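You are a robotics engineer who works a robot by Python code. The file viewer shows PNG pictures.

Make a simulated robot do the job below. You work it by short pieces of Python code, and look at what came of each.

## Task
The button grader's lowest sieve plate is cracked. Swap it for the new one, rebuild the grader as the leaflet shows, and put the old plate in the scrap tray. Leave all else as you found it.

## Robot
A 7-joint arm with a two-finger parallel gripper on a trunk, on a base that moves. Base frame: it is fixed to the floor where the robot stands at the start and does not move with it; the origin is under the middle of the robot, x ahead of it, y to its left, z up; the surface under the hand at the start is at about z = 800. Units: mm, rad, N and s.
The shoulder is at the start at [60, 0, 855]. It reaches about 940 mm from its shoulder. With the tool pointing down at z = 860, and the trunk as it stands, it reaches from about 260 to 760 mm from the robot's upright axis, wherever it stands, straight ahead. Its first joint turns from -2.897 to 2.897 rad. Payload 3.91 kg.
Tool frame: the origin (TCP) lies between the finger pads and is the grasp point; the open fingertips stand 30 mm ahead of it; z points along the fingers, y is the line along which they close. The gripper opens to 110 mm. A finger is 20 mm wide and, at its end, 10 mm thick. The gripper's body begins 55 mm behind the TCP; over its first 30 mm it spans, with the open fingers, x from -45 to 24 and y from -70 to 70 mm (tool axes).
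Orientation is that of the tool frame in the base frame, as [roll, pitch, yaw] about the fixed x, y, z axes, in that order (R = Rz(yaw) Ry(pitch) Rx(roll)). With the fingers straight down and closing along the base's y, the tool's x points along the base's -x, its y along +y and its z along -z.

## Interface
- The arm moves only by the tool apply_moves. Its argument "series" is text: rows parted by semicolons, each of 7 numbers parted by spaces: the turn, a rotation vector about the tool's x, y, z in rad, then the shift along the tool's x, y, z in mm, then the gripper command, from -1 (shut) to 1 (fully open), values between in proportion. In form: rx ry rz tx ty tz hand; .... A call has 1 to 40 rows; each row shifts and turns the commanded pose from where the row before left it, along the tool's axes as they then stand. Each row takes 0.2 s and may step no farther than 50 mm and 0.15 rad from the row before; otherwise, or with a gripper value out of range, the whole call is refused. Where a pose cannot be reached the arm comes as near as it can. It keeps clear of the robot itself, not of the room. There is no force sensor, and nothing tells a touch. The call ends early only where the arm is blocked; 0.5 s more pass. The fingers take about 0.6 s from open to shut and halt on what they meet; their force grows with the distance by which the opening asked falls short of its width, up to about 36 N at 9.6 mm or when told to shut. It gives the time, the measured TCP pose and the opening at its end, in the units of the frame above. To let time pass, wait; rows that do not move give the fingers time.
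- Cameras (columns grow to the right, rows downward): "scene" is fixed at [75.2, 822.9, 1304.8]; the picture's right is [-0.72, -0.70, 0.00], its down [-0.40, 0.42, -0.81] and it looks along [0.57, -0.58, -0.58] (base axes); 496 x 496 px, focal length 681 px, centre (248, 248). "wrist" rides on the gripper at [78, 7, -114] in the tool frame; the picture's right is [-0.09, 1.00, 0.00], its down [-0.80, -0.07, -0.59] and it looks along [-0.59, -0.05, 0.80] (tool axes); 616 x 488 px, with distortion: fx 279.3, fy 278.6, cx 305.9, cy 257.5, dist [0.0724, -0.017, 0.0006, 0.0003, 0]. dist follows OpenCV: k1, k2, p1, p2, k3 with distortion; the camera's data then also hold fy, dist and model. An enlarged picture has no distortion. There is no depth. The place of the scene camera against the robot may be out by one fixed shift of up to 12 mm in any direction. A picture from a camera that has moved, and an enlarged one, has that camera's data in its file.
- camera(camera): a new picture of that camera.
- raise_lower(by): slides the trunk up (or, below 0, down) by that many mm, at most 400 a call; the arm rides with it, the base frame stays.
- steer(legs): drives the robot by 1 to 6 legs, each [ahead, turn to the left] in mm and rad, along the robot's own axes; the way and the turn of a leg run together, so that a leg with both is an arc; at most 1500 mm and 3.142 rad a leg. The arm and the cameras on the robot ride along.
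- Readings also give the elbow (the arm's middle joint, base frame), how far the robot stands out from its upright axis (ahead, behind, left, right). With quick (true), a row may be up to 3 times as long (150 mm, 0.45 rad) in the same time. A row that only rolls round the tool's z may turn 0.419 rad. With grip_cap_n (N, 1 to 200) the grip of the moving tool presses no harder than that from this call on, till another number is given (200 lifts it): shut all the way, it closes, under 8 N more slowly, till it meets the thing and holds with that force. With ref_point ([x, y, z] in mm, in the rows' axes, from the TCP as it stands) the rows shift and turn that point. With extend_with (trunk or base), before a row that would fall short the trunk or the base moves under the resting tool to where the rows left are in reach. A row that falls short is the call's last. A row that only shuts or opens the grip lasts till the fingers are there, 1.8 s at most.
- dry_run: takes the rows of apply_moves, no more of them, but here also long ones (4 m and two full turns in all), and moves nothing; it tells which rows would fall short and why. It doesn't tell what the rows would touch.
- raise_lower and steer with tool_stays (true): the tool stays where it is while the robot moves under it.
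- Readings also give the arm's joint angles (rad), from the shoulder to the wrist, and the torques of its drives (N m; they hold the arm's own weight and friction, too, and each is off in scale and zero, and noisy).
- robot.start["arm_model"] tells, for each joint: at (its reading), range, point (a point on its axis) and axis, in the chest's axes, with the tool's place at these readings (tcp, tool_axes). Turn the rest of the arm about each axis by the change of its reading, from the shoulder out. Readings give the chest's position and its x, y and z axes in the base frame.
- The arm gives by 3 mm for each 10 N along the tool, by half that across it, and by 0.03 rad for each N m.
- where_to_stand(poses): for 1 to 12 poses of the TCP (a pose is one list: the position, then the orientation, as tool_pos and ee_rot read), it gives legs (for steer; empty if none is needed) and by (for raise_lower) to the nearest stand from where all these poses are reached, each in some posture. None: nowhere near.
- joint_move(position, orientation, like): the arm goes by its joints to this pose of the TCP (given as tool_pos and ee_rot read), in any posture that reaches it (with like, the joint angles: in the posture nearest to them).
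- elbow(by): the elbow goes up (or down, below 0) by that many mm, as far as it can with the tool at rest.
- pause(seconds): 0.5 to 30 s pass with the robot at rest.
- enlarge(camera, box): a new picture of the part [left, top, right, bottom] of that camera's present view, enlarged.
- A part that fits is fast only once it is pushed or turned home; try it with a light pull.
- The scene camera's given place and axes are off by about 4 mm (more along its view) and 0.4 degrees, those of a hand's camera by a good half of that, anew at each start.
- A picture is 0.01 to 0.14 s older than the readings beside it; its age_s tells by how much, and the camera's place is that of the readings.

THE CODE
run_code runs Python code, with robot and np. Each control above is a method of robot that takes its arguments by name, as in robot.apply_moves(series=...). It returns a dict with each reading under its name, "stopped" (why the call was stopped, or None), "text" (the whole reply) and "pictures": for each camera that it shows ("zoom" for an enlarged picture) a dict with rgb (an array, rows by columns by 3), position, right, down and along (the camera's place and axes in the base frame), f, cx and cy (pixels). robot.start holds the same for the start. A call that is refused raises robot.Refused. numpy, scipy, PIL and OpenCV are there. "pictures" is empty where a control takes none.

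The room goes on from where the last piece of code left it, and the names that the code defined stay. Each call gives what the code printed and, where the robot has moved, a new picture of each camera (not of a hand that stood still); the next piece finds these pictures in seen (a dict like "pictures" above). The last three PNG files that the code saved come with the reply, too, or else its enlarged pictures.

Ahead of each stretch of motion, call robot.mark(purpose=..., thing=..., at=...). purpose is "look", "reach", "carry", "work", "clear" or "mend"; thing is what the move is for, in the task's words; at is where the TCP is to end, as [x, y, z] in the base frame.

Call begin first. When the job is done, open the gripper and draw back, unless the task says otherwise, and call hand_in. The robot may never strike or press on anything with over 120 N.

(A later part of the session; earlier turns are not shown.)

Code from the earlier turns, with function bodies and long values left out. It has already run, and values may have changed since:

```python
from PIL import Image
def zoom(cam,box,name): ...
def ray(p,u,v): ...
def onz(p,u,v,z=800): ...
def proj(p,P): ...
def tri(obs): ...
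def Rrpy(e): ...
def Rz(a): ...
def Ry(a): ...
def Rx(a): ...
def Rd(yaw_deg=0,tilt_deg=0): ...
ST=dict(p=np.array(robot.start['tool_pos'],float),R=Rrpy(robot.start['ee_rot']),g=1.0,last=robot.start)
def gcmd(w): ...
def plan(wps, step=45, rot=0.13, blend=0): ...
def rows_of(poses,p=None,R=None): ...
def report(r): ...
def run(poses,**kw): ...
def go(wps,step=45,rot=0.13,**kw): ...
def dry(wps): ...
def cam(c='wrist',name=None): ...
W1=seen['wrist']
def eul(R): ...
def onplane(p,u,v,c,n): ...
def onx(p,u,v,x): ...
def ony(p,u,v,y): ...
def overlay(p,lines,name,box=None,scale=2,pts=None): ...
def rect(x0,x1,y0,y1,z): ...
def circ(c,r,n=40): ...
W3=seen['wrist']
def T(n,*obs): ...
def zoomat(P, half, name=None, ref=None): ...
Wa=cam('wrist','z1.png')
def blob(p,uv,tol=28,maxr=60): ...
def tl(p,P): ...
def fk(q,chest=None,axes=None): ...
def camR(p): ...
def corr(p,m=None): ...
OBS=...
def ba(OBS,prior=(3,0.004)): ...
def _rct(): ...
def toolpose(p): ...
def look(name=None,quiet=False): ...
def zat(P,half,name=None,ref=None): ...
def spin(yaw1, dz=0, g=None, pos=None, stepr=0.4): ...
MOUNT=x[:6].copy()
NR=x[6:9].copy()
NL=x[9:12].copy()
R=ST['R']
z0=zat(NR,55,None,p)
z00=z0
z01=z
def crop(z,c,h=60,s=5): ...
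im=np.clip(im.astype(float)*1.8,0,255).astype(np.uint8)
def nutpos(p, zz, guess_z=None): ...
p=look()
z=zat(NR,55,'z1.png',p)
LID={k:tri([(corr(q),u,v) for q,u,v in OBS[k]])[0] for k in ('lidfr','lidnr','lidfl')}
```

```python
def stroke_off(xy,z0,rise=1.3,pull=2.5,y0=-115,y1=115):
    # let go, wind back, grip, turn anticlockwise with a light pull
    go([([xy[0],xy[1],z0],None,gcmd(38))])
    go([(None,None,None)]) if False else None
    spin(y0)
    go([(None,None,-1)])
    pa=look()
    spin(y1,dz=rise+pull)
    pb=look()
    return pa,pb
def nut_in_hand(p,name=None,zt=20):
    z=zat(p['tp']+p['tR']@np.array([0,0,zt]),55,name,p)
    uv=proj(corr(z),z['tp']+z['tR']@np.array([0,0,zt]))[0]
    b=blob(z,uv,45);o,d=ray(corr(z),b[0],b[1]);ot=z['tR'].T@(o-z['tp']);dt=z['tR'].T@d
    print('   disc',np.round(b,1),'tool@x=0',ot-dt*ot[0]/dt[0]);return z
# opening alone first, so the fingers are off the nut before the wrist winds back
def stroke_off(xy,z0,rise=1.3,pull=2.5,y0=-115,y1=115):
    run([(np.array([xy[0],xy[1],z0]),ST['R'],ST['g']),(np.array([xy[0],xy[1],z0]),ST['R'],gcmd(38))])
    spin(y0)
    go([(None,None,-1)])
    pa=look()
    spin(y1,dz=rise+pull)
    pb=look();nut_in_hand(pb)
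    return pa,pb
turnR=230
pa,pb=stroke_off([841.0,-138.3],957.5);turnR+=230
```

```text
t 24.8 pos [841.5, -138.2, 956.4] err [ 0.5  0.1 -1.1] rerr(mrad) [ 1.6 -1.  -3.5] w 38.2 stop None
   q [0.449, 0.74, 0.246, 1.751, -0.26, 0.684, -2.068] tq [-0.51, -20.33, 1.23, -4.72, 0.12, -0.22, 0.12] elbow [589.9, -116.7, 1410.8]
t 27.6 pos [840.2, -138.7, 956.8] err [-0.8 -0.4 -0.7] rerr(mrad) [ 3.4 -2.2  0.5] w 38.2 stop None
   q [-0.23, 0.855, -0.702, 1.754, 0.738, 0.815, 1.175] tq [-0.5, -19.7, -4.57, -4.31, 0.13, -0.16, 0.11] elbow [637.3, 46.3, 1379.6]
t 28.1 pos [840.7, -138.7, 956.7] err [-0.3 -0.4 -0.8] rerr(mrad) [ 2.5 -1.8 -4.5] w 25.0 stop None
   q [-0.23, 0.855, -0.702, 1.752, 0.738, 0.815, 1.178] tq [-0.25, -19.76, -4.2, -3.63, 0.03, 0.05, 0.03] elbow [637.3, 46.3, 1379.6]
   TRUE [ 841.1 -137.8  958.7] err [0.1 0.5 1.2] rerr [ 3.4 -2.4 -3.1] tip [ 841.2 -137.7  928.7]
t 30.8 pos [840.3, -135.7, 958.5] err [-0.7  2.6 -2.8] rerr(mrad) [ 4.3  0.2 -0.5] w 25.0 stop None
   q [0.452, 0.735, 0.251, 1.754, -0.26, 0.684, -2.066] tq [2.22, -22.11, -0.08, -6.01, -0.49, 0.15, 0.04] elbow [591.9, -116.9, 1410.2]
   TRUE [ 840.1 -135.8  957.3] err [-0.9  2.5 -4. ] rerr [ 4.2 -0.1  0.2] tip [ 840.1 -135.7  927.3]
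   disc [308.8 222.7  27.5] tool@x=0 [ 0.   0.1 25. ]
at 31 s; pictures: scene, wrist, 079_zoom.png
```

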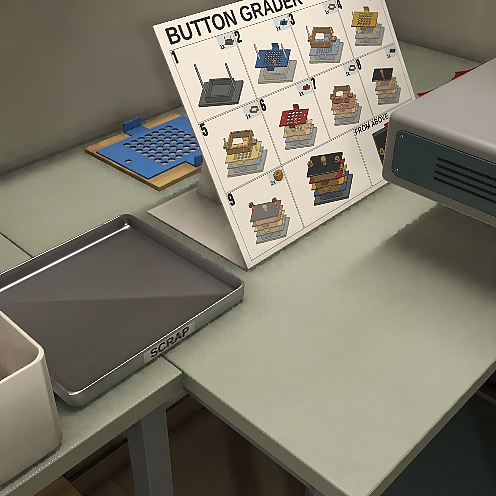

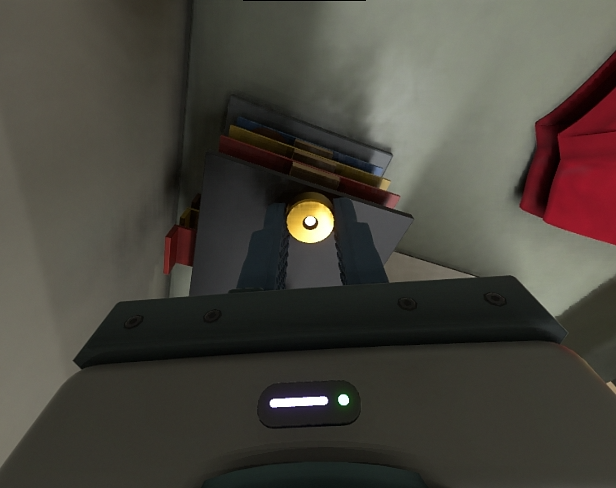

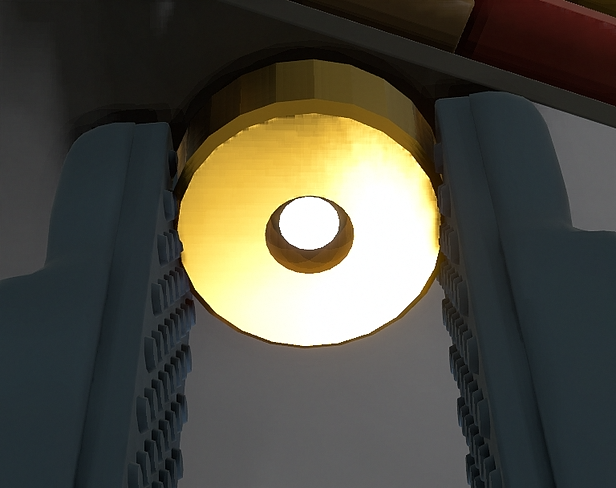

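```python
def nut_zoom(p,name=None,zt=20):
    return zat(p['tp']+p['tR']@np.array([0,0,zt]),45,name,p)
def stroke_off(xy,z0,rise=0.9,pull=2.5,y0=-125,y1=125):
    run([(np.array([xy[0],xy[1],z0]),ST['R'],ST['g']),(np.array([xy[0],xy[1],z0]),ST['R'],gcmd(38))])
    spin(y0)
    go([(None,None,-1)])
    pa=look()
    spin(y1,dz=rise+pull)
    pb=look()
    return nut_zoom(pa),nut_zoom(pb)
za,zb=stroke_off([841.0,-138.7],957.6);turnR+=250
Image.fromarray(np.hstack([za['rgb'],zb['rgb']])).save('z1.png')
```

```text
t 31.8 pos [840.8, -139.8, 956.2] err [-0.2 -1.1 -1.4] rerr(mrad) [-1.   4.6 -1.5] w 38.1 stop None
   q [0.447, 0.74, 0.246, 1.749, -0.265, 0.689, -2.065] tq [-0.23, -19.93, 1.31, -5.0, 0.04, -0.19, 0.09] elbow [594.1, -113.8, 1410.4]
t 34.7 pos [840.0, -139.3, 956.2] err [-1.  -0.6 -1.4] rerr(mrad) [ 1.9 -0.8 -4.9] w 38.1 stop None
   q [-0.264, 0.878, -0.754, 1.754, 0.787, 0.84, 1.318] tq [-0.39, -19.2, -5.15, -4.41, 0.11, -0.1, 0.1] elbow [639.8, 57.0, 1374.9]
t 35.2 pos [840.5, -139.6, 956.2] err [-0.5 -0.9 -1.4] rerr(mrad) [ 1.9 -0.8 -4.9] w 26.8 stop None
   q [-0.264, 0.878, -0.754, 1.752, 0.787, 0.84, 1.318] tq [-0.43, -19.38, -4.38, -3.5, 0.03, 0.16, 0.07] elbow [637.8, 56.6, 1376.6]
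   TRUE [ 840.7 -139.5  956.6] err [-0.3 -0.8 -1. ] rerr [ 0.   1.  -1.9] tip [ 840.7 -139.5  926.6]
t 37.9 pos [841.2, -137.2, 956.3] err [ 0.2  1.5 -4.7] rerr(mrad) [ 2.9 -2.4  1.9] w 26.8 stop None
   q [0.478, 0.742, 0.288, 1.756, -0.298, 0.688, -2.211] tq [2.19, -22.77, -0.31, -6.68, -0.6, -0.18, 0.02] elbow [589.6, -119.1, 1404.9]
   TRUE [ 838.2 -137.1  956.9] err [-2.8  1.6 -4.1] rerr [ 5.3 -1.   1.9] tip [ 838.2 -136.9  926.9]
at 38 s; pictures: scene, wrist, z1.png
```

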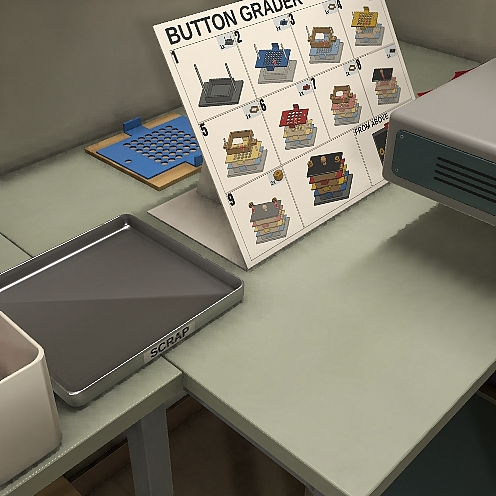

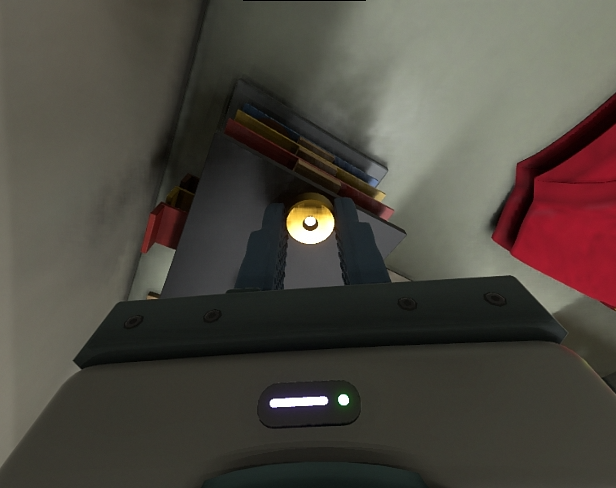

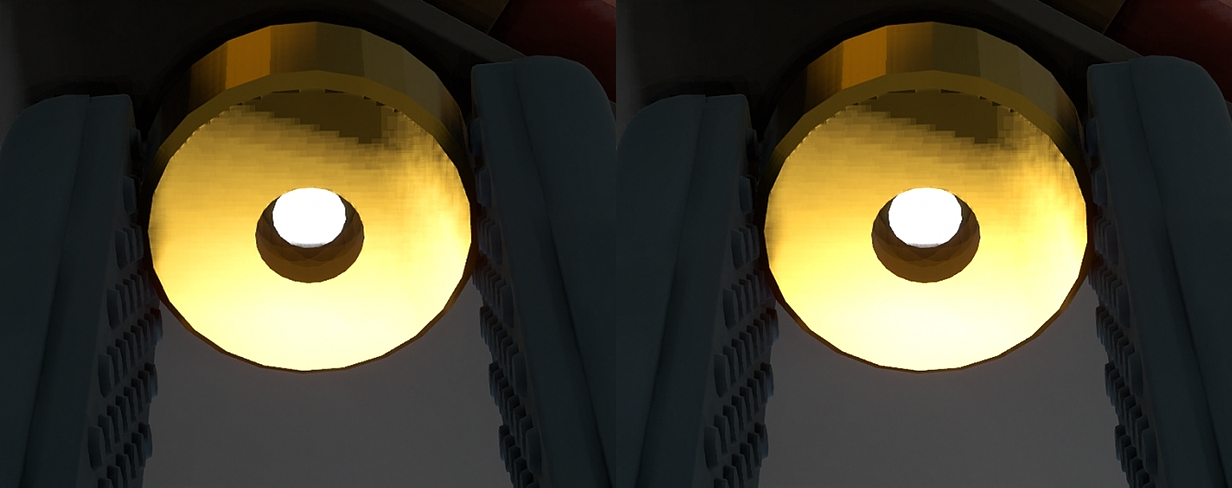

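```python
def stroke_off(xy,z0,rise=0.9,pull=2.8,y0=-125,y1=125):
    run([(np.array([xy[0],xy[1],z0]),ST['R'],ST['g']),(np.array([xy[0],xy[1],z0]),ST['R'],gcmd(38))])
    spin(y0)
    go([(None,None,-1)])
    r=spin(y1,dz=rise+pull)
    pb=look()
    ez=0.5*(ST['err'][2]+r['tool_pos'][2]-ST['p'][2])
    print('   ez',round(ez,2),'tq2',r['joint torques'][1])
    return nut_zoom(pb),ez,r['joint torques'][1]
zs=[]
zn=957.6
for i in range(2):
    zn+=0.8
    zb,ez,tq=stroke_off([841.0,-138.3],zn);turnR+=250;zs.append(zb['rgb'])
    if ez>-2.6: break
print(turnR)
Image.fromarray(np.hstack(zs)).save('z1.png')
```

```text
t 38.6 pos [840.1, -138.5, 955.3] err [-0.9 -0.2 -3.1] rerr(mrad) [-1.   4.9  2.9] w 38.0 stop None
   q [0.473, 0.745, 0.283, 1.751, -0.305, 0.693, -2.21] tq [-0.46, -20.46, 1.3, -4.65, -0.05, -0.25, 0.12] elbow [593.7, -125.1, 1410.1]
t 41.1 pos [840.9, -137.8, 956.8] err [-0.1  0.5 -1.6] rerr(mrad) [ 0.5 -1.1 -5.9] w 38.0 stop None
   q [-0.267, 0.881, -0.759, 1.752, 0.792, 0.845, 1.318] tq [0.13, -19.86, -4.75, -3.91, 0.0, -0.25, 0.06] elbow [638.8, 55.7, 1375.6]
t 41.7 pos [841.0, -138.0, 956.8] err [ 0.   0.3 -1.6] rerr(mrad) [-0.3 -0.5 -3.9] w 25.3 stop None
   q [-0.267, 0.881, -0.759, 1.752, 0.792, 0.843, 1.316] tq [-0.28, -19.13, -4.64, -3.94, -0.01, 0.07, 0.06] elbow [638.8, 55.7, 1375.6]
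t 44.4 pos [841.3, -136.2, 958.1] err [ 0.3  2.1 -4. ] rerr(mrad) [0.4 4.7 3.9] w 25.3 stop None
   q [0.473, 0.74, 0.283, 1.752, -0.297, 0.693, -2.215] tq [1.66, -22.73, 1.02, -6.96, -0.38, -0.13, 0.03] elbow [591.3, -117.5, 1411.2]
   TRUE [ 838.8 -137.7  957.5] err [-2.2  0.6 -4.6] rerr [1.9 3.3 5.4] tip [ 838.7 -137.6  927.5]
   ez -4.32 tq2 -22.73
t 45.1 pos [841.3, -139.1, 956.4] err [ 0.3 -0.8 -2.8] rerr(mrad) [-0.5 -1.1  1.9] w 38.1 stop None
   q [0.473, 0.742, 0.281, 1.752, -0.298, 0.689, -2.215] tq [-0.58, -20.27, 1.4, -4.67, 0.0, -0.26, 0.14] elbow [592.0, -119.2, 1409.4]
t 47.8 pos [840.8, -137.7, 958.2] err [-0.2  0.6 -1. ] rerr(mrad) [-2.4  3.6 -3.9] w 38.1 stop None
   q [-0.271, 0.88, -0.763, 1.751, 0.785, 0.846, 1.323] tq [0.24, -20.0, -4.63, -4.31, -0.01, -0.19, 0.06] elbow [638.6, 57.8, 1373.7]
t 48.3 pos [841.1, -138.0, 958.2] err [ 0.1  0.3 -1. ] rerr(mrad) [-3.6  1.8 -3.9] w 27.1 stop None
   q [-0.271, 0.88, -0.761, 1.751, 0.785, 0.846, 1.323] tq [-0.13, -19.67, -4.73, -3.48, -0.05, 0.01, 0.06] elbow [638.6, 57.8, 1373.7]
t 51.0 pos [840.6, -136.4, 958.1] err [-0.4  1.9 -4.8] rerr(mrad) [4.2 1.  7.9] w 27.1 stop None
   q [0.464, 0.738, 0.269, 1.754, -0.279, 0.689, -2.232] tq [1.45, -22.97, 1.12, -6.92, -0.34, -0.43, 0.07] elbow [593.4, -118.2, 1412.1]
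   TRUE [ 840.5 -138.4  957.6] err [-0.5 -0.1 -5.3] rerr [ 3.  -0.2  9.1] tip [ 840.5 -138.3  927.6]
   ez -5.05 tq2 -22.97
1210
at 51 s; pictures: scene, wrist, z1.png
```

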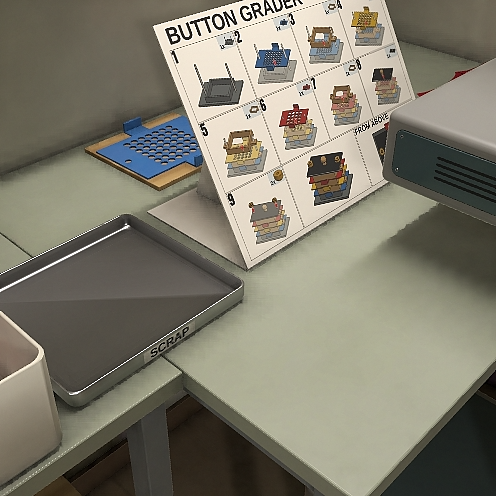

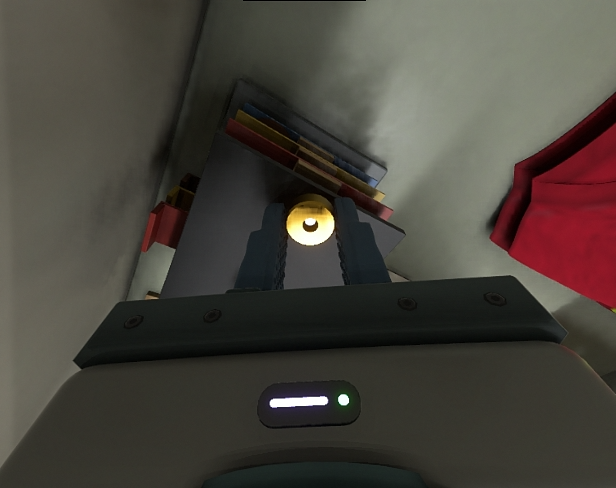

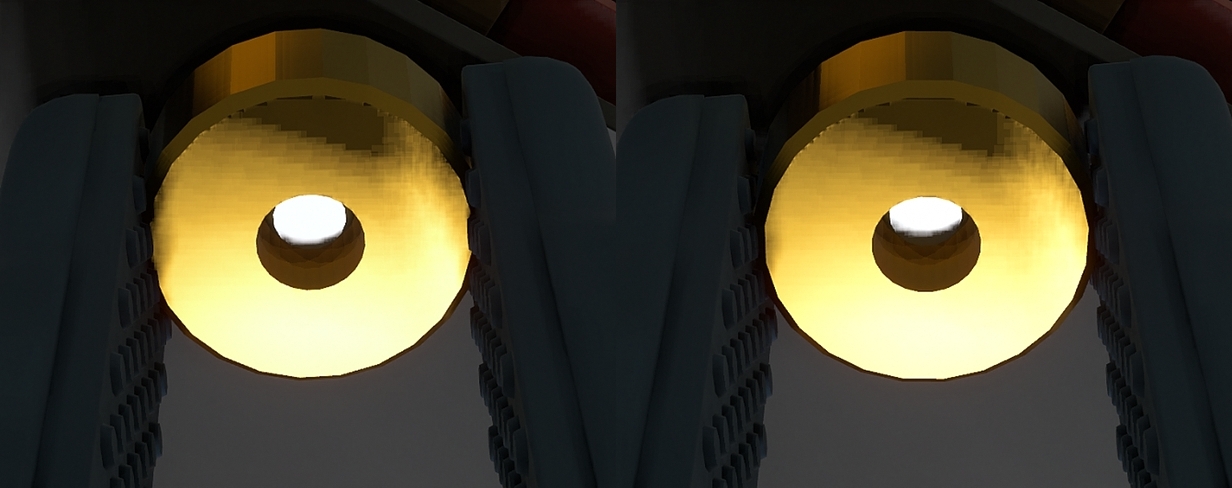

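```python
zs=[]
for i in range(4):
    zn+=0.8
    zb,ez,tq=stroke_off([841.0,-138.3],zn,pull=2.5);turnR+=250;zs.append(zb['rgb'])
    if ez>-2.9 or tq>-21.3: break
print(turnR,zn)
Image.fromarray(np.hstack(zs[-2:])).save('z1.png')
```

```text
t 51.8 pos [840.3, -139.6, 955.9] err [-0.7 -1.3 -4.1] rerr(mrad) [ 3.9 -0.4 -1.1] w 37.7 stop None
   q [0.464, 0.74, 0.267, 1.751, -0.279, 0.688, -2.229] tq [-0.65, -20.08, 1.32, -4.65, 0.1, -0.23, 0.12] elbow [591.6, -118.7, 1411.3]
t 54.5 pos [841.0, -137.5, 959.0] err [ 0.   0.8 -1. ] rerr(mrad) [-2.   0.7 -8.9] w 37.7 stop None
   q [-0.281, 0.887, -0.777, 1.752, 0.806, 0.85, 1.312] tq [0.16, -19.19, -5.07, -4.31, -0.01, -0.11, 0.1] elbow [640.3, 60.2, 1371.8]
t 55.2 pos [841.2, -137.4, 958.7] err [ 0.2  0.9 -1.3] rerr(mrad) [-0.7 -2.7  0.1] w 25.2 stop None
   q [-0.279, 0.887, -0.775, 1.752, 0.805, 0.85, 1.306] tq [-0.27, -19.55, -5.18, -4.15, 0.06, -0.18, 0.11] elbow [638.5, 60.2, 1374.9]
t 57.8 pos [840.3, -137.5, 963.5] err [-0.7  0.8  0.1] rerr(mrad) [2.  0.7 1.9] w 25.1 stop None
   q [0.478, 0.735, 0.288, 1.749, -0.297, 0.703, -2.215] tq [1.2, -20.49, 0.74, -5.01, -0.29, -0.11, 0.08] elbow [589.9, -121.2, 1412.5]
   TRUE [ 839.7 -139.5  961.6] err [-1.3 -1.2 -1.8] rerr [2.4 1.9 2.2] tip [ 839.7 -139.4  931.6]
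   ez -0.83 tq2 -20.49
1460 959.9999999999999
at 58 s; pictures: scene, wrist, z1.png
```

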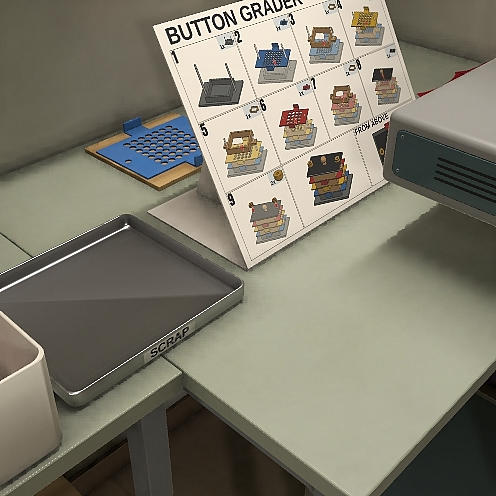

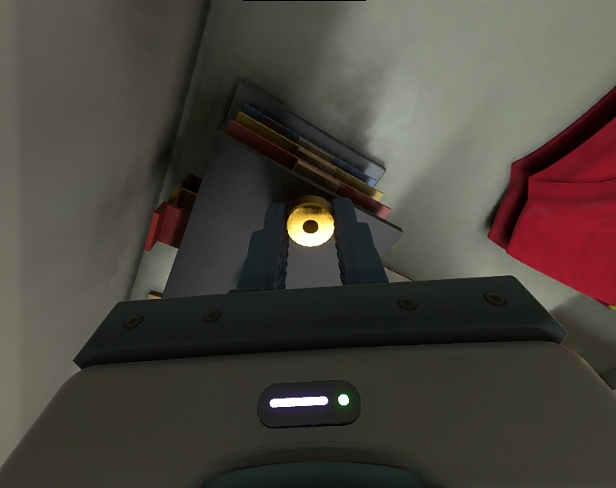

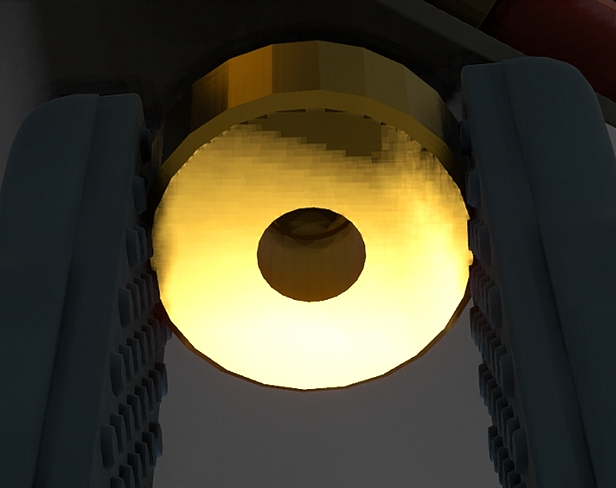

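```python
print('corner',onz(corr(Wa),83,220),onz(corr(Wa),0,100),onz(corr(Wa),200,211))
robot.mark(purpose='carry',thing='right nut',at=[862,-232,833])
r=go([([840.8,-138.3,972],None,None,9),([840.8,-138.3,990],None,None,18)])
p=look('z1.png');zr=zat(NR,45,'z2.png',p)
r=go([([858,-222,985],Rd(100),None,40),([862,-232,930],Rd(90),None,35),([862,-232,860],Rd(90),None,35)])
ST['yaw']=90
p=look();zz=nut_zoom(p,'z3.png',25)
```

```text
corner [ 952.5 -507.3  800. ] [ 786.8 -509.5  800. ] [ 951.6 -320.9  800. ]
t 58.7 pos [841.1, -138.2, 987.6] err [ 0.3  0.1 -2.4] rerr(mrad) [-2.1  2.9 -2.1] w 25.1 stop None
   q [0.487, 0.688, 0.302, 1.747, -0.283, 0.752, -2.218] tq [0.23, -19.49, 1.85, -5.53, 0.12, -0.09, 0.04] elbow [577.6, -114.1, 1425.2]
   TRUE [ 839.7 -137.5  988.3] err [-1.1  0.8 -1.7] rerr [-1.   2.3 -4.6] tip [ 839.7 -137.6  958.3]
t 60.8 pos [860.4, -232.7, 858.8] err [-1.6 -0.7 -1.2] rerr(mrad) [-3.  -3.6 -2.2] w 25.1 stop None
   q [0.492, 1.011, 0.112, 1.513, -0.168, 0.621, -1.864] tq [-0.73, -23.56, 0.92, -4.52, 0.03, -0.26, 0.12] elbow [637.2, -156.4, 1327.1]
   TRUE [ 859.5 -232.7  857.7] err [-2.5 -0.7 -2.3] rerr [-5.  -2.2 -3.4] tip [ 859.6 -232.8  827.7]
at 61 s; pictures: scene, wrist, z1.png, z2.png, z3.png
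```

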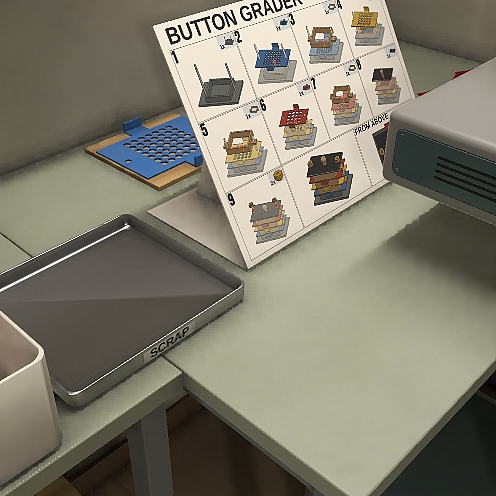

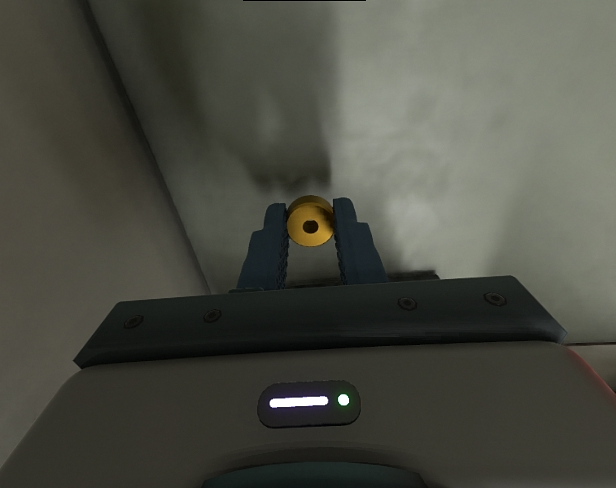

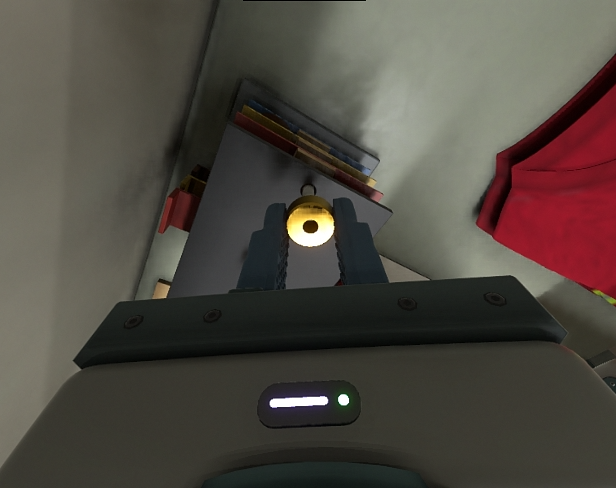

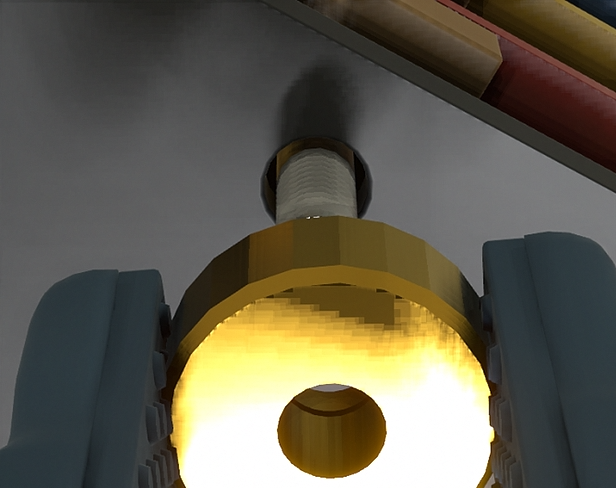

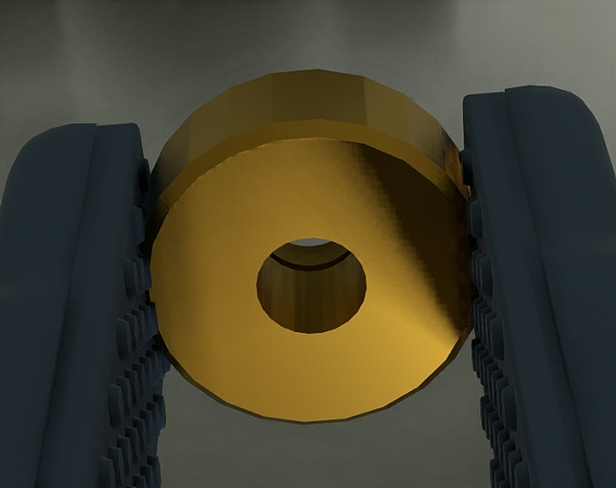

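```python
r=go([([862,-232,840],None,None,20),([862,-232,833.3],None,None,7)])
p=look()
robot.mark(purpose='clear',thing='right nut',at=[862,-232,880])
r=go([(None,None,gcmd(42))])
r=go([([862,-232,875],None,None,42)])
p=look();n1=zat([860,-232.7,815],50,'z1.png',p)
robot.mark(purpose='reach',thing='left nut',at=[837.5,17,955])
r=go([([855,-215,985],Rd(70),None),([845,-130,1012],Rd(0),gcmd(46)),([838,5,1005],Rd(-100),None),([837.8,16.5,990],Rd(-125),None)],rot=0.147)
ST['yaw']=-125
p=look();e1=zat(NL,50,'z2.png',p);e2=zat([836,-60,945],60,'z3.png',p)
```

```text
t 61.5 pos [861.7, -232.4, 832.9] err [-0.3 -0.4 -0.4] rerr(mrad) [-3.  -2.6 -2.2] w 25.1 stop None
   q [0.487, 1.065, 0.108, 1.491, -0.175, 0.592, -1.857] tq [-0.16, -23.94, 0.8, -4.51, -0.01, -0.24, 0.12] elbow [642.1, -160.9, 1308.0]
   TRUE [ 858.6 -232.4  832.5] err [-3.4 -0.4 -0.8] rerr [-2.9 -2.4 -2.2] tip [ 858.7 -232.5  802.5]
t 62.1 pos [861.8, -232.4, 832.6] err [-0.2 -0.4 -0.7] rerr(mrad) [-3.  -2.6 -2.2] w 42.4 stop None
   q [0.487, 1.065, 0.108, 1.492, -0.175, 0.592, -1.857] tq [-0.22, -23.4, 0.78, -4.44, 0.01, -0.18, 0.09] elbow [642.1, -160.9, 1308.0]
t 62.9 pos [862.0, -228.6, 874.7] err [ 0.   3.4 -0.3] rerr(mrad) [-3.  -2.6 -2.2] w 42.4 stop None
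   q [0.489, 0.977, 0.12, 1.527, -0.171, 0.644, -1.852] tq [0.18, -23.12, 1.0, -5.06, 0.09, -0.09, 0.05] elbow [631.3, -154.1, 1335.8]
   TRUE [ 861.3 -228.3  873.4] err [-0.7  3.7 -1.6] rerr [-3.4 -2.1 -2.4] tip [ 861.4 -228.4  843.4]
t 68.8 pos [833.5, 0.6, 993.9] err [ -4.3 -15.9   3.9] rerr(mrad) [  8.9  -8.2 -13.9] w 45.3 stop None
   q [-0.62, 0.778, -0.775, 1.833, 0.71, 0.829, 1.676] tq [-15.38, -8.26, 3.01, -9.24, -0.86, -0.26, 0.06] elbow [576.7, 143.4, 1404.6]
   TRUE [832.8   0.4 992. ] err [ -5.  -16.1   2. ] rerr [  9.3  -8.8 -12.1] tip [833.    0.7 962. ]
at 69 s; pictures: scene, wrist, z1.png, z2.png, z3.png
```

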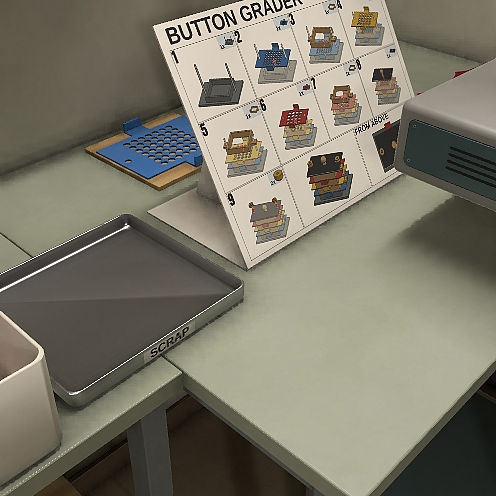

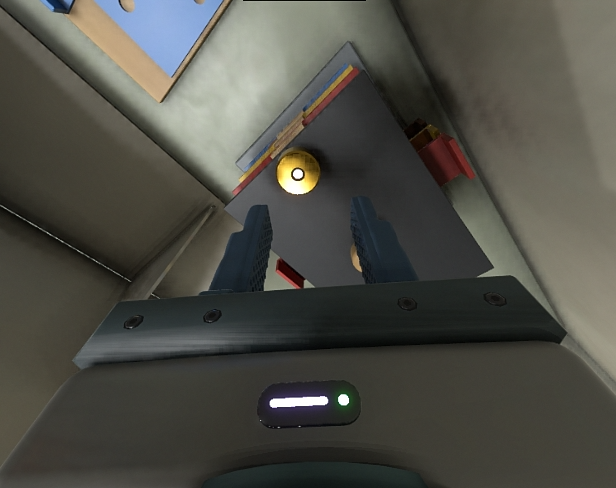

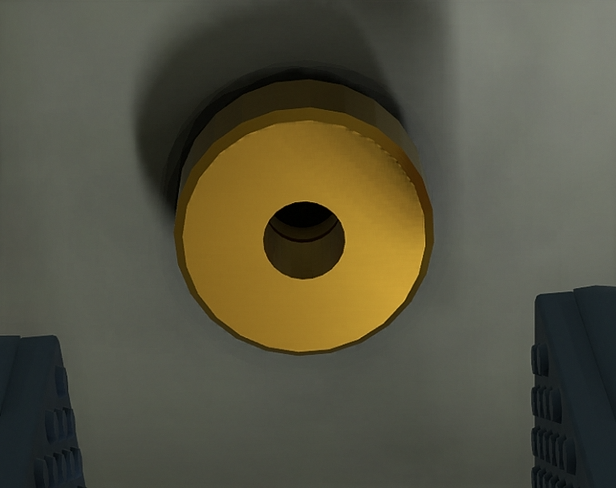

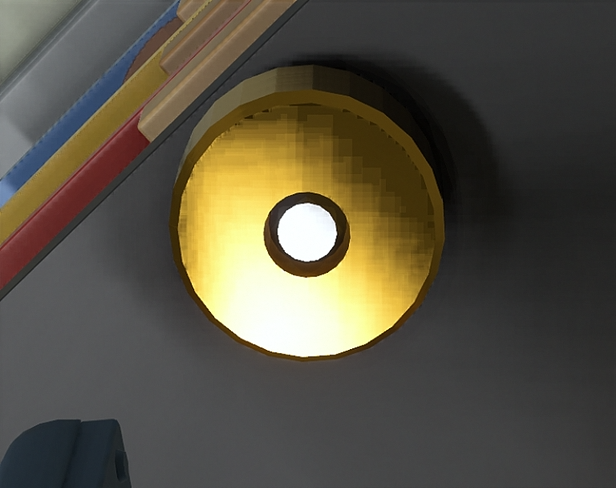

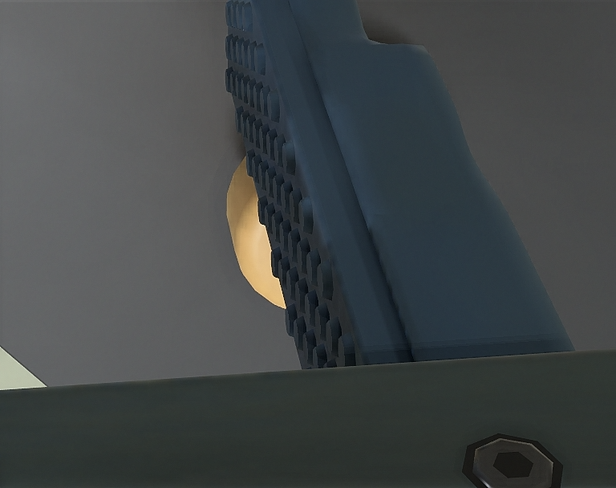

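```python
print(r['text'])
pts,tcp,Rt,ax=fk(r['joint angles'],r['chest position']);print(pts,tcp)
a=zoom('scene',[300,0,496,196],'z1.png')
a=zoom('wrist',[0,120,300,360],'z2.png')
a=zoom('wrist',[316,0,616,300],'z3.png')
```

```text
time_s: 68.8
tool_pos: [833.5, 0.6, 993.9]
ee_rot: [3.14, -0.012, 0.946]
width: 45.3
joint angles: [-0.62, 0.778, -0.775, 1.833, 0.71, 0.829, 1.676]
joint torques: [-15.38, -8.26, 3.01, -9.24, -0.86, -0.26, 0.06]
elbow: [576.7, 143.4, 1404.6]
joints allow a turn about the tool's z of: [1.571, -6.109]
trunk travel left (down, up): [-599.0, 11.0]
robot x, y, heading: [272.4, 5.0, -0.005]
stands out: [635.0, 250.0, 258.0, 260.0]
chest position: [270.3, -24.4, 1156.6]
chest axes: [[1.0, -0.0056, 0.0038], [0.0055, 0.9998, 0.021], [-0.0039, -0.0209, 0.9998]]
[[ 330.3  -24.5  996.7]
 [ 330.3  -24.5 1156.7]
 [ 395.4   21.9 1237.9]
 [ 578.3  120.  1408.4]
 [ 679.5   90.8 1354.6]
 [ 832.9    2.7 1195.4]
 [ 833.1    1.9 1125.4]] [833.6   0.3 990.4]
(496, 496, 3)
(488, 616, 3)
(488, 616, 3)
at 69 s; pictures: z1.png, z2.png, z3.png
```

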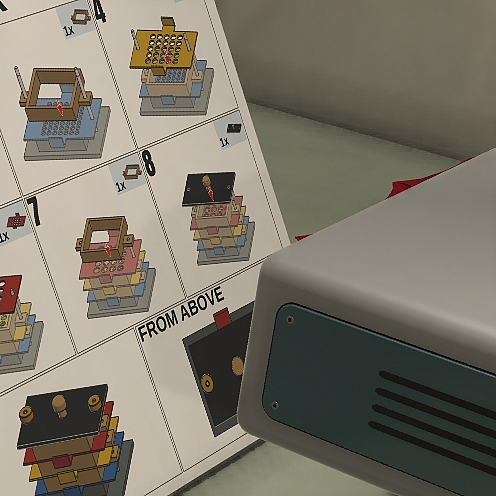

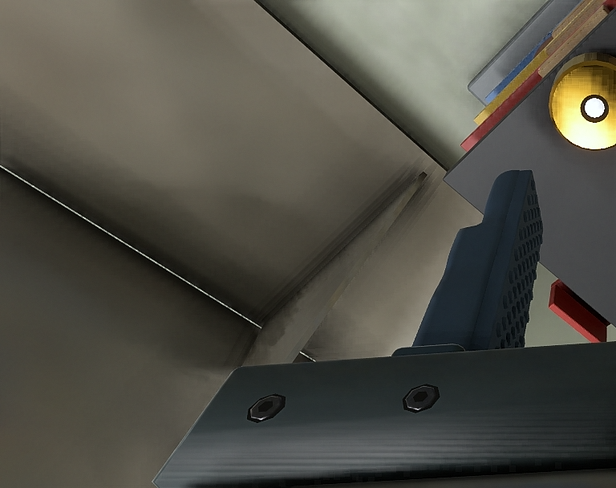

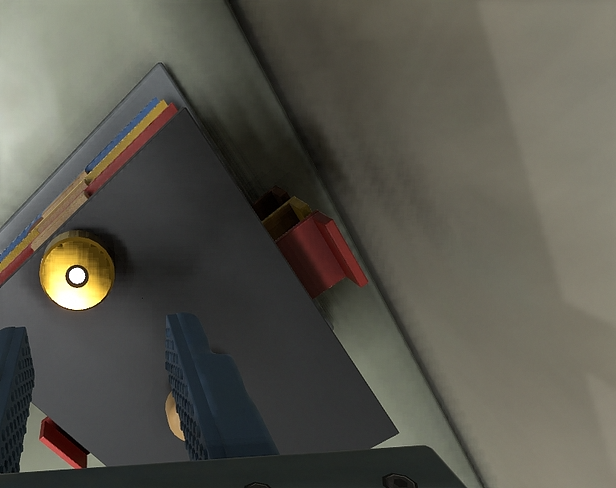

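```python
CA=np.array(r['chest axes']).T
p0,t0,R0,a0=fk(r['joint angles'])
P=p0@CA.T+np.array(r['chest position']);AX=a0@CA.T
print(P,t0@CA.T+np.array(r['chest position']))
dt=np.array([-15.5,10.5,7.5,-4.8,-0.97,0,0])
for s in (0,0.25,0.5,0.75,1.0):
    c0=P[4]+(P[5]-P[4])*s
    J=np.array([np.cross(AX[i],(c0-P[i])/1000) for i in range(4)])
    F,res,_,_=np.linalg.lstsq(J,-dt[:4],rcond=None);print(s,c0,'F',F,'res',np.round(J@F+dt[:4],2))
for s in (0.3,0.6,1.0):
    c0=P[5]+(t0@CA.T+np.array(r['chest position'])-P[5])*s
    J=np.array([np.cross(AX[i],(c0-P[i])/1000) for i in range(6)])
    F,res,_,_=np.linalg.lstsq(J,-dt[:6],rcond=None);print(s,c0,'F',F,'res',np.round(J@F+dt[:6],2))
b=zoom('scene',[0,0,200,200],'z1.png')
im=np.clip(W3['rgb'].astype(float)*1.6,0,255).astype(np.uint8);Image.fromarray(im).save('z2.png')
im=np.clip(W1['rgb'].astype(float)*1.6,0,255).astype(np.uint8);Image.fromarray(im).save('z3.png')
```

```text
[[ 330.9  -21.5  997. ]
 [ 330.3  -24.8 1156.9]
 [ 395.3   19.5 1239.3]
 [ 578.2  113.  1412.6]
 [ 679.3   84.4 1358.5]
 [ 832.9   -1.2 1198.1]
 [ 833.4   -0.6 1128.1]] [834.4   0.6 993.1]
0 [ 679.3   84.4 1358.5] F [-31.  -54.5  -3.2] res [ 0.1 -0.1  0.3 -0. ]
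0.25 [ 717.7   63.  1318.4] F [-25.  -44.4   6.6] res [-0.6  0.4 -1.5  0. ]
0.5 [ 756.1   41.6 1278.3] F [-22.9 -37.   11.6] res [-1.4  1.  -2.8  0. ]
0.75 [ 794.5   20.2 1238.2] F [-22.1 -31.2  14.5] res [-2.2  1.5 -3.8  0. ]
1.0 [ 832.9   -1.2 1198.1] F [-21.7 -26.5  16.4] res [-2.9  2.  -4.5  0. ]
0.3 [ 833.3   -0.7 1136.6] F [-20.5 -24.7  20.3] res [-3.8  2.3 -4.9 -0.3 -2.4  0.3]
0.6 [ 833.8   -0.1 1075.1] F [-18.7 -22.7  23.4] res [-4.7  2.7 -5.2 -0.7 -3.6  0.6]
1.0 [834.4   0.6 993.1] F [-16.1 -20.1  26.5] res [-6.   3.1 -5.2 -1.5 -4.8  0.8]
(496, 496, 3)
at 69 s; pictures: z1.png, z2.png, z3.png
```

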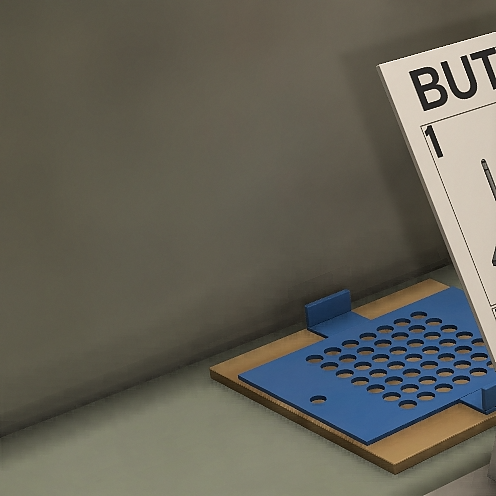

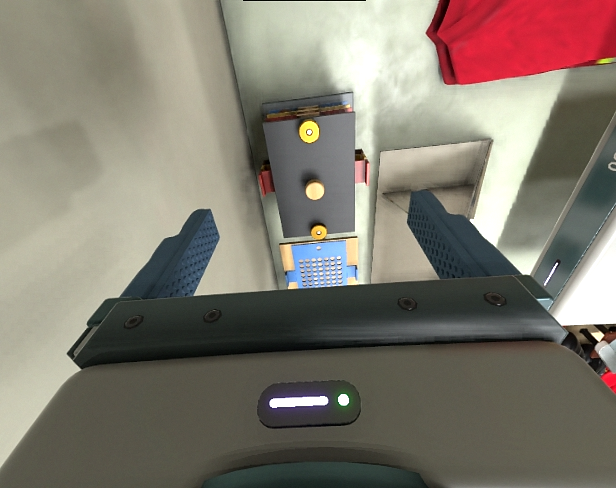

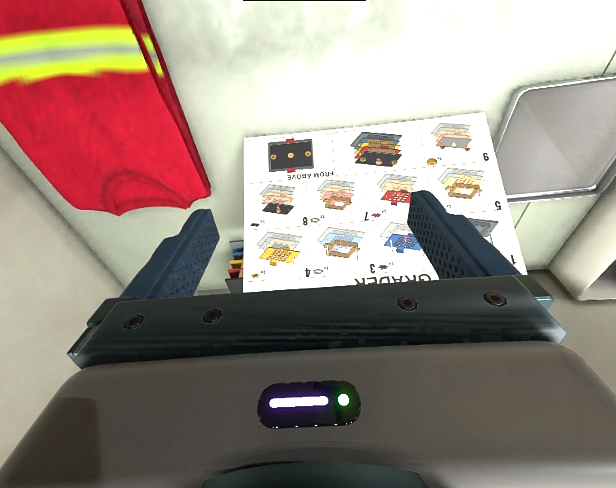

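```python
robot.mark(purpose='mend',thing='forearm touching something overhead',at=[841,-70,1010])
r=go([([839,-15,1003],Rd(-105),None),([841,-70,1010],Rd(-55),None)],rot=0.14)
ST['yaw']=-55
print(r['text'])
p=look()
overlay(corr(p),[(np.array([LID['lidnr'],LID['lidfr'],LID['lidfl']]),'red')],'z2.png',scale=2)
```

```text
t 70.7 pos [819.8, -7.5, 984.5] err [-21.2  62.5 -25.5] rerr(mrad) [   -9.8     6.6 -1140.7] w 45.3 stop stopped in row 3: the arm was blocked; the commanded pose is now the measured one
   q [-0.552, 0.747, -0.745, 1.88, 0.689, 0.803, 1.524] tq [0.4, -17.68, -4.74, -5.18, 0.11, -0.08, 0.12] elbow [585.6, 120.2, 1412.9]
time_s: 70.7
tool_pos: [819.8, -7.5, 984.5]
ee_rot: [-3.135, 0.009, 1.041]
width: 45.3
joint angles: [-0.552, 0.747, -0.745, 1.88, 0.689, 0.803, 1.524]
joint torques: [0.4, -17.68, -4.74, -5.18, 0.11, -0.08, 0.12]
elbow: [585.6, 120.2, 1412.9]
joints allow a turn about the tool's z of: [1.745, -5.934]
trunk travel left (down, up): [-599.0, 11.0]
robot x, y, heading: [272.6, 5.0, -0.007]
stands out: [617.0, 250.0, 280.0, 258.0]
chest position: [272.4, 0.1, 1152.9]
chest axes: [[1.0, -0.0067, 0.0011], [0.0067, 1.0, -0.0002], [-0.0011, 0.0002, 1.0]]
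stopped in row 3: the arm was blocked; the commanded pose is now the measured one
Traceback (most recent call last):
  File "code33", line 3, in <module>
    r=go([([839,-15,1003],Rd(-105),None),([841,-70,1010],Rd(-55),None)],rot=0.14)
  File "code3", line 47, in go
    def go(wps,step=45,rot=0.13,**kw): return run(plan(wps,step,rot),**kw)
                                              ~~~^^^^^^^^^^^^^^^^^^^^^^^^^
  File "code3", line 45, in run
    print(r['text']);ST['p']=np.array(r['tool_pos'],float);ST['R']=Rrpy(r['ee_rot']);raise RuntimeError('stopped')
                                                                                     ^^^^^^^^^^^^^^^^^^^^^^^^^^^^^
RuntimeError: stopped
at 71 s; pictures: scene, wrist
```

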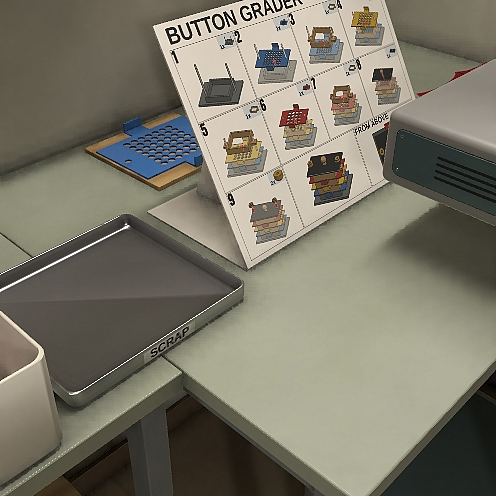

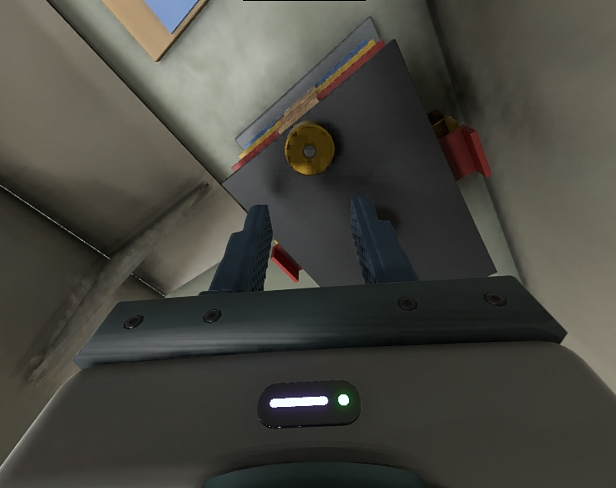

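```python
robot.mark(purpose='mend',thing='forearm touching something overhead',at=[790,-140,1030])
ST['g']=gcmd(46)
r=go([([808,-30,997],Rd(-112),None,25),([790,-140,1030],Rd(-50),None)],rot=0.14)
print(r['text'])
p=look()
overlay(corr(p),[(np.array([LID['lidnr'],LID['lidfr'],LID['lidfl']]),'red')],'z2.png',scale=2)
for tgt in (([720,-190,1170],Rd(75,85),None),([680,-200,1150],Rd(65,85),None)):
    dry([tgt])
```

```text
t 73.2 pos [795.1, -138.7, 1029.9] err [ 5.1  1.3 -0.1] rerr(mrad) [ 6.  -0.9  0.1] w 45.3 stop None
   q [-0.098, 0.557, -0.497, 1.895, 0.374, 0.782, 0.258] tq [-0.57, -16.8, -2.5, -4.86, 0.08, -0.24, 0.12] elbow [563.7, 3.6, 1459.0]
time_s: 73.2
tool_pos: [795.1, -138.7, 1029.9]
ee_rot: [3.137, -0.004, 2.269]
width: 45.3
joint angles: [-0.098, 0.557, -0.497, 1.895, 0.374, 0.782, 0.258]
joint torques: [-0.57, -16.8, -2.5, -4.86, 0.08, -0.24, 0.12]
elbow: [563.7, 3.6, 1459.0]
joints allow a turn about the tool's z of: [3.316, -4.538]
trunk travel left (down, up): [-599.0, 11.0]
robot x, y, heading: [272.6, 5.0, -0.007]
stands out: [581.0, 250.0, 280.0, 258.0]
chest position: [273.4, 0.5, 1153.9]
chest axes: [[1.0, -0.0072, 0.0], [0.0072, 1.0, -0.0002], [0.0, 0.0002, 1.0]]
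   TRUE [ 792.9 -141.5 1029.5] err [ 2.9 -1.5 -0.5] rerr [ 3.6 -1.3  1.8] tip [ 793.  -141.3  999.5]
every row is in reach
every row is in reach
at 73 s; pictures: scene, wrist, z2.png
```

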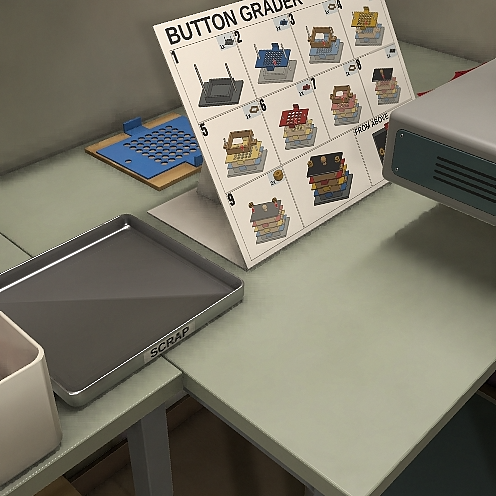

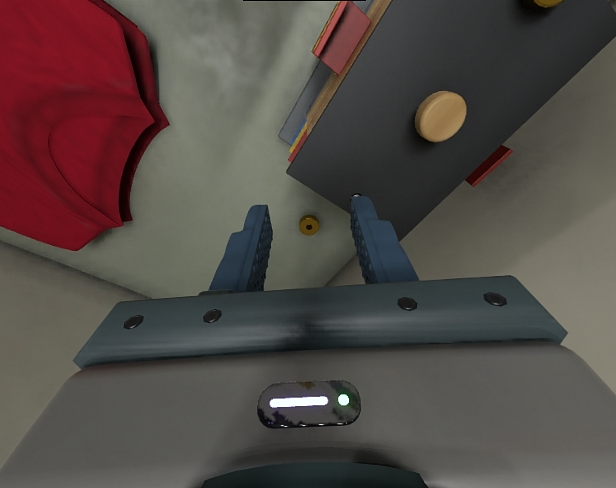

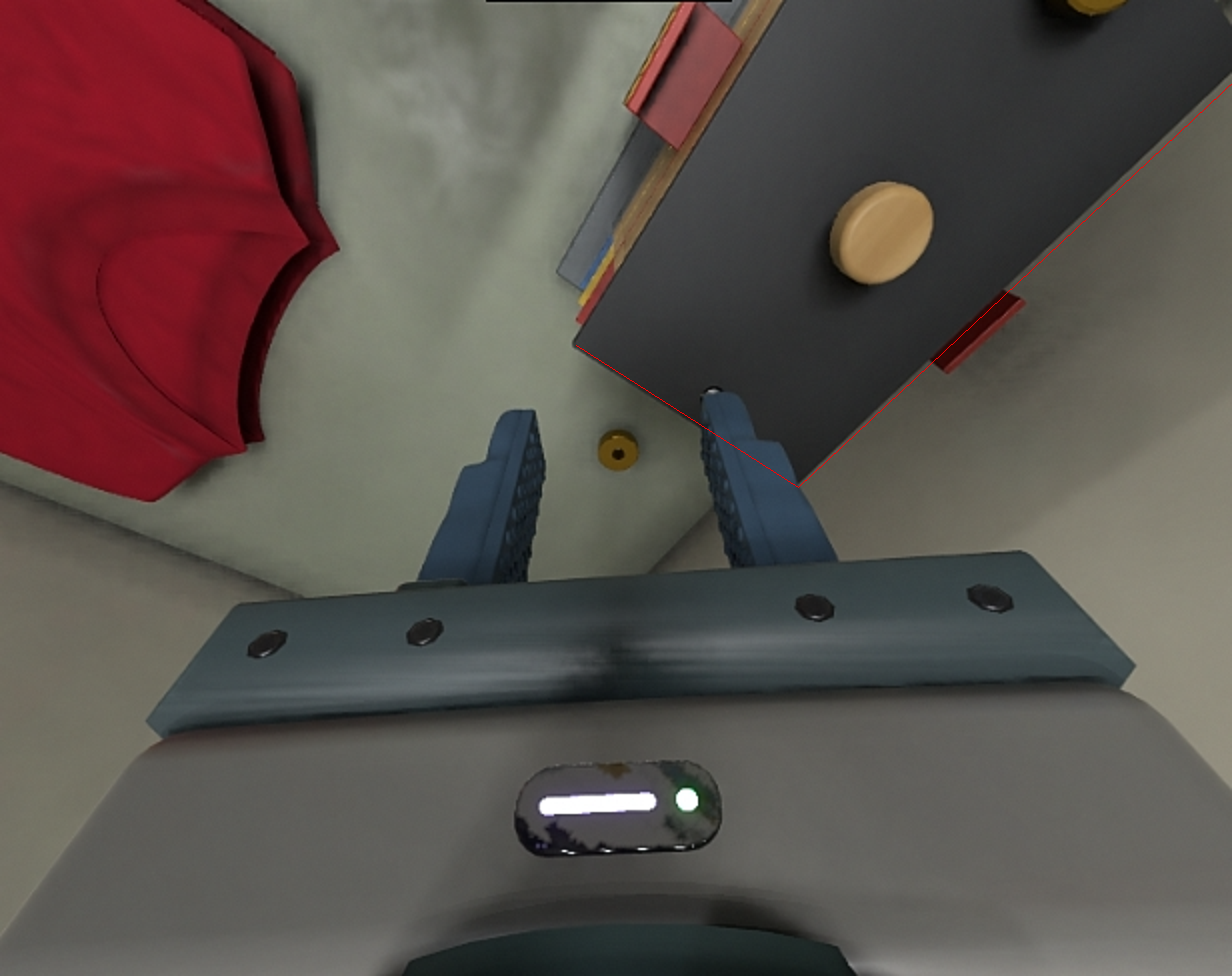

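```python
robot.mark(purpose='look',thing='overhead obstacle above the leaflet',at=[700,-150,1200])
r=go([([760,-160,1130],Rd(20,20),None),([700,-150,1200],Rd(75,80),None)],rot=0.14)
print(r['text'])
O1=look()
```

```text
t 77.7 pos [703.6, -149.8, 1199.8] err [ 3.6  0.2 -0.2] rerr(mrad) [-0.   1.   4.1] w 45.3 stop None
   q [0.812, 0.48, -0.01, 1.941, 1.019, 1.794, -2.536] tq [-0.27, -15.52, 0.35, -4.75, 0.62, 0.68, 0.13] elbow [477.1, -154.2, 1473.5]
time_s: 77.7
tool_pos: [703.6, -149.8, 1199.8]
ee_rot: [3.136, 1.396, -1.834]
width: 45.3
joint angles: [0.812, 0.48, -0.01, 1.941, 1.019, 1.794, -2.536]
joint torques: [-0.27, -15.52, 0.35, -4.75, 0.62, 0.68, 0.13]
elbow: [477.1, -154.2, 1473.5]
joints allow a turn about the tool's z of: [5.585, -0.524]
trunk travel left (down, up): [-599.0, 11.0]
robot x, y, heading: [272.5, 5.0, -0.007]
stands out: [472.0, 250.0, 280.0, 394.0]
chest position: [273.3, 0.5, 1153.8]
chest axes: [[1.0, -0.0072, 0.0], [0.0072, 1.0, -0.0002], [0.0, 0.0002, 1.0]]
   TRUE [ 700.7 -150.  1199.1] err [ 0.7 -0.  -0.9] rerr [ 0.6 -0.4  2.8] tip [ 708.2 -121.5 1193.9]
at 78 s; pictures: scene, wrist
```

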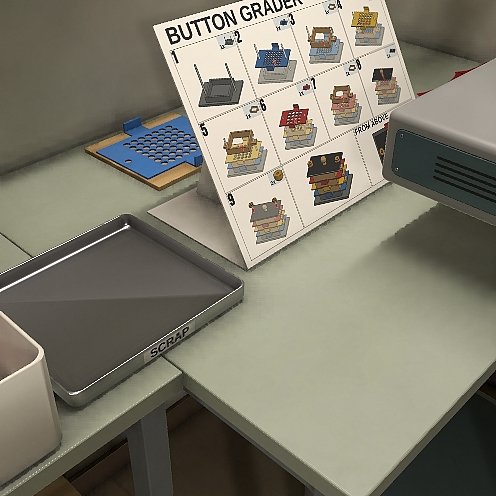

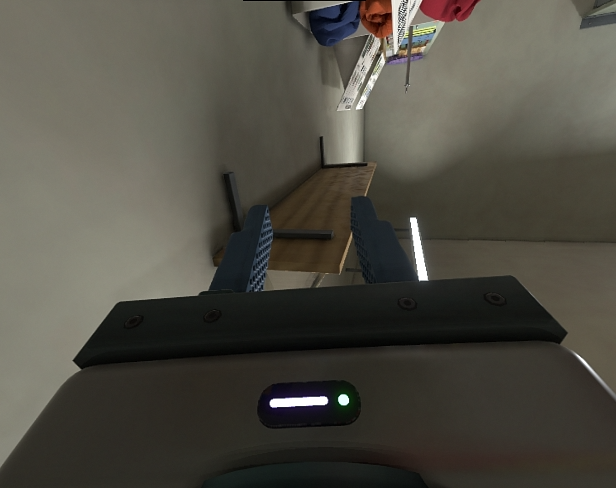

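```python
o1=zoom('wrist',[200,125,420,299],'z1.png')
o2=zoom('wrist',[265,225,385,320],'z2.png')
o3=zoom('wrist',[270,0,490,174],'z3.png')
```

```text
(488, 616, 3)
(488, 616, 3)
(488, 616, 3)
at 78 s; pictures: z1.png, z2.png, z3.png
```

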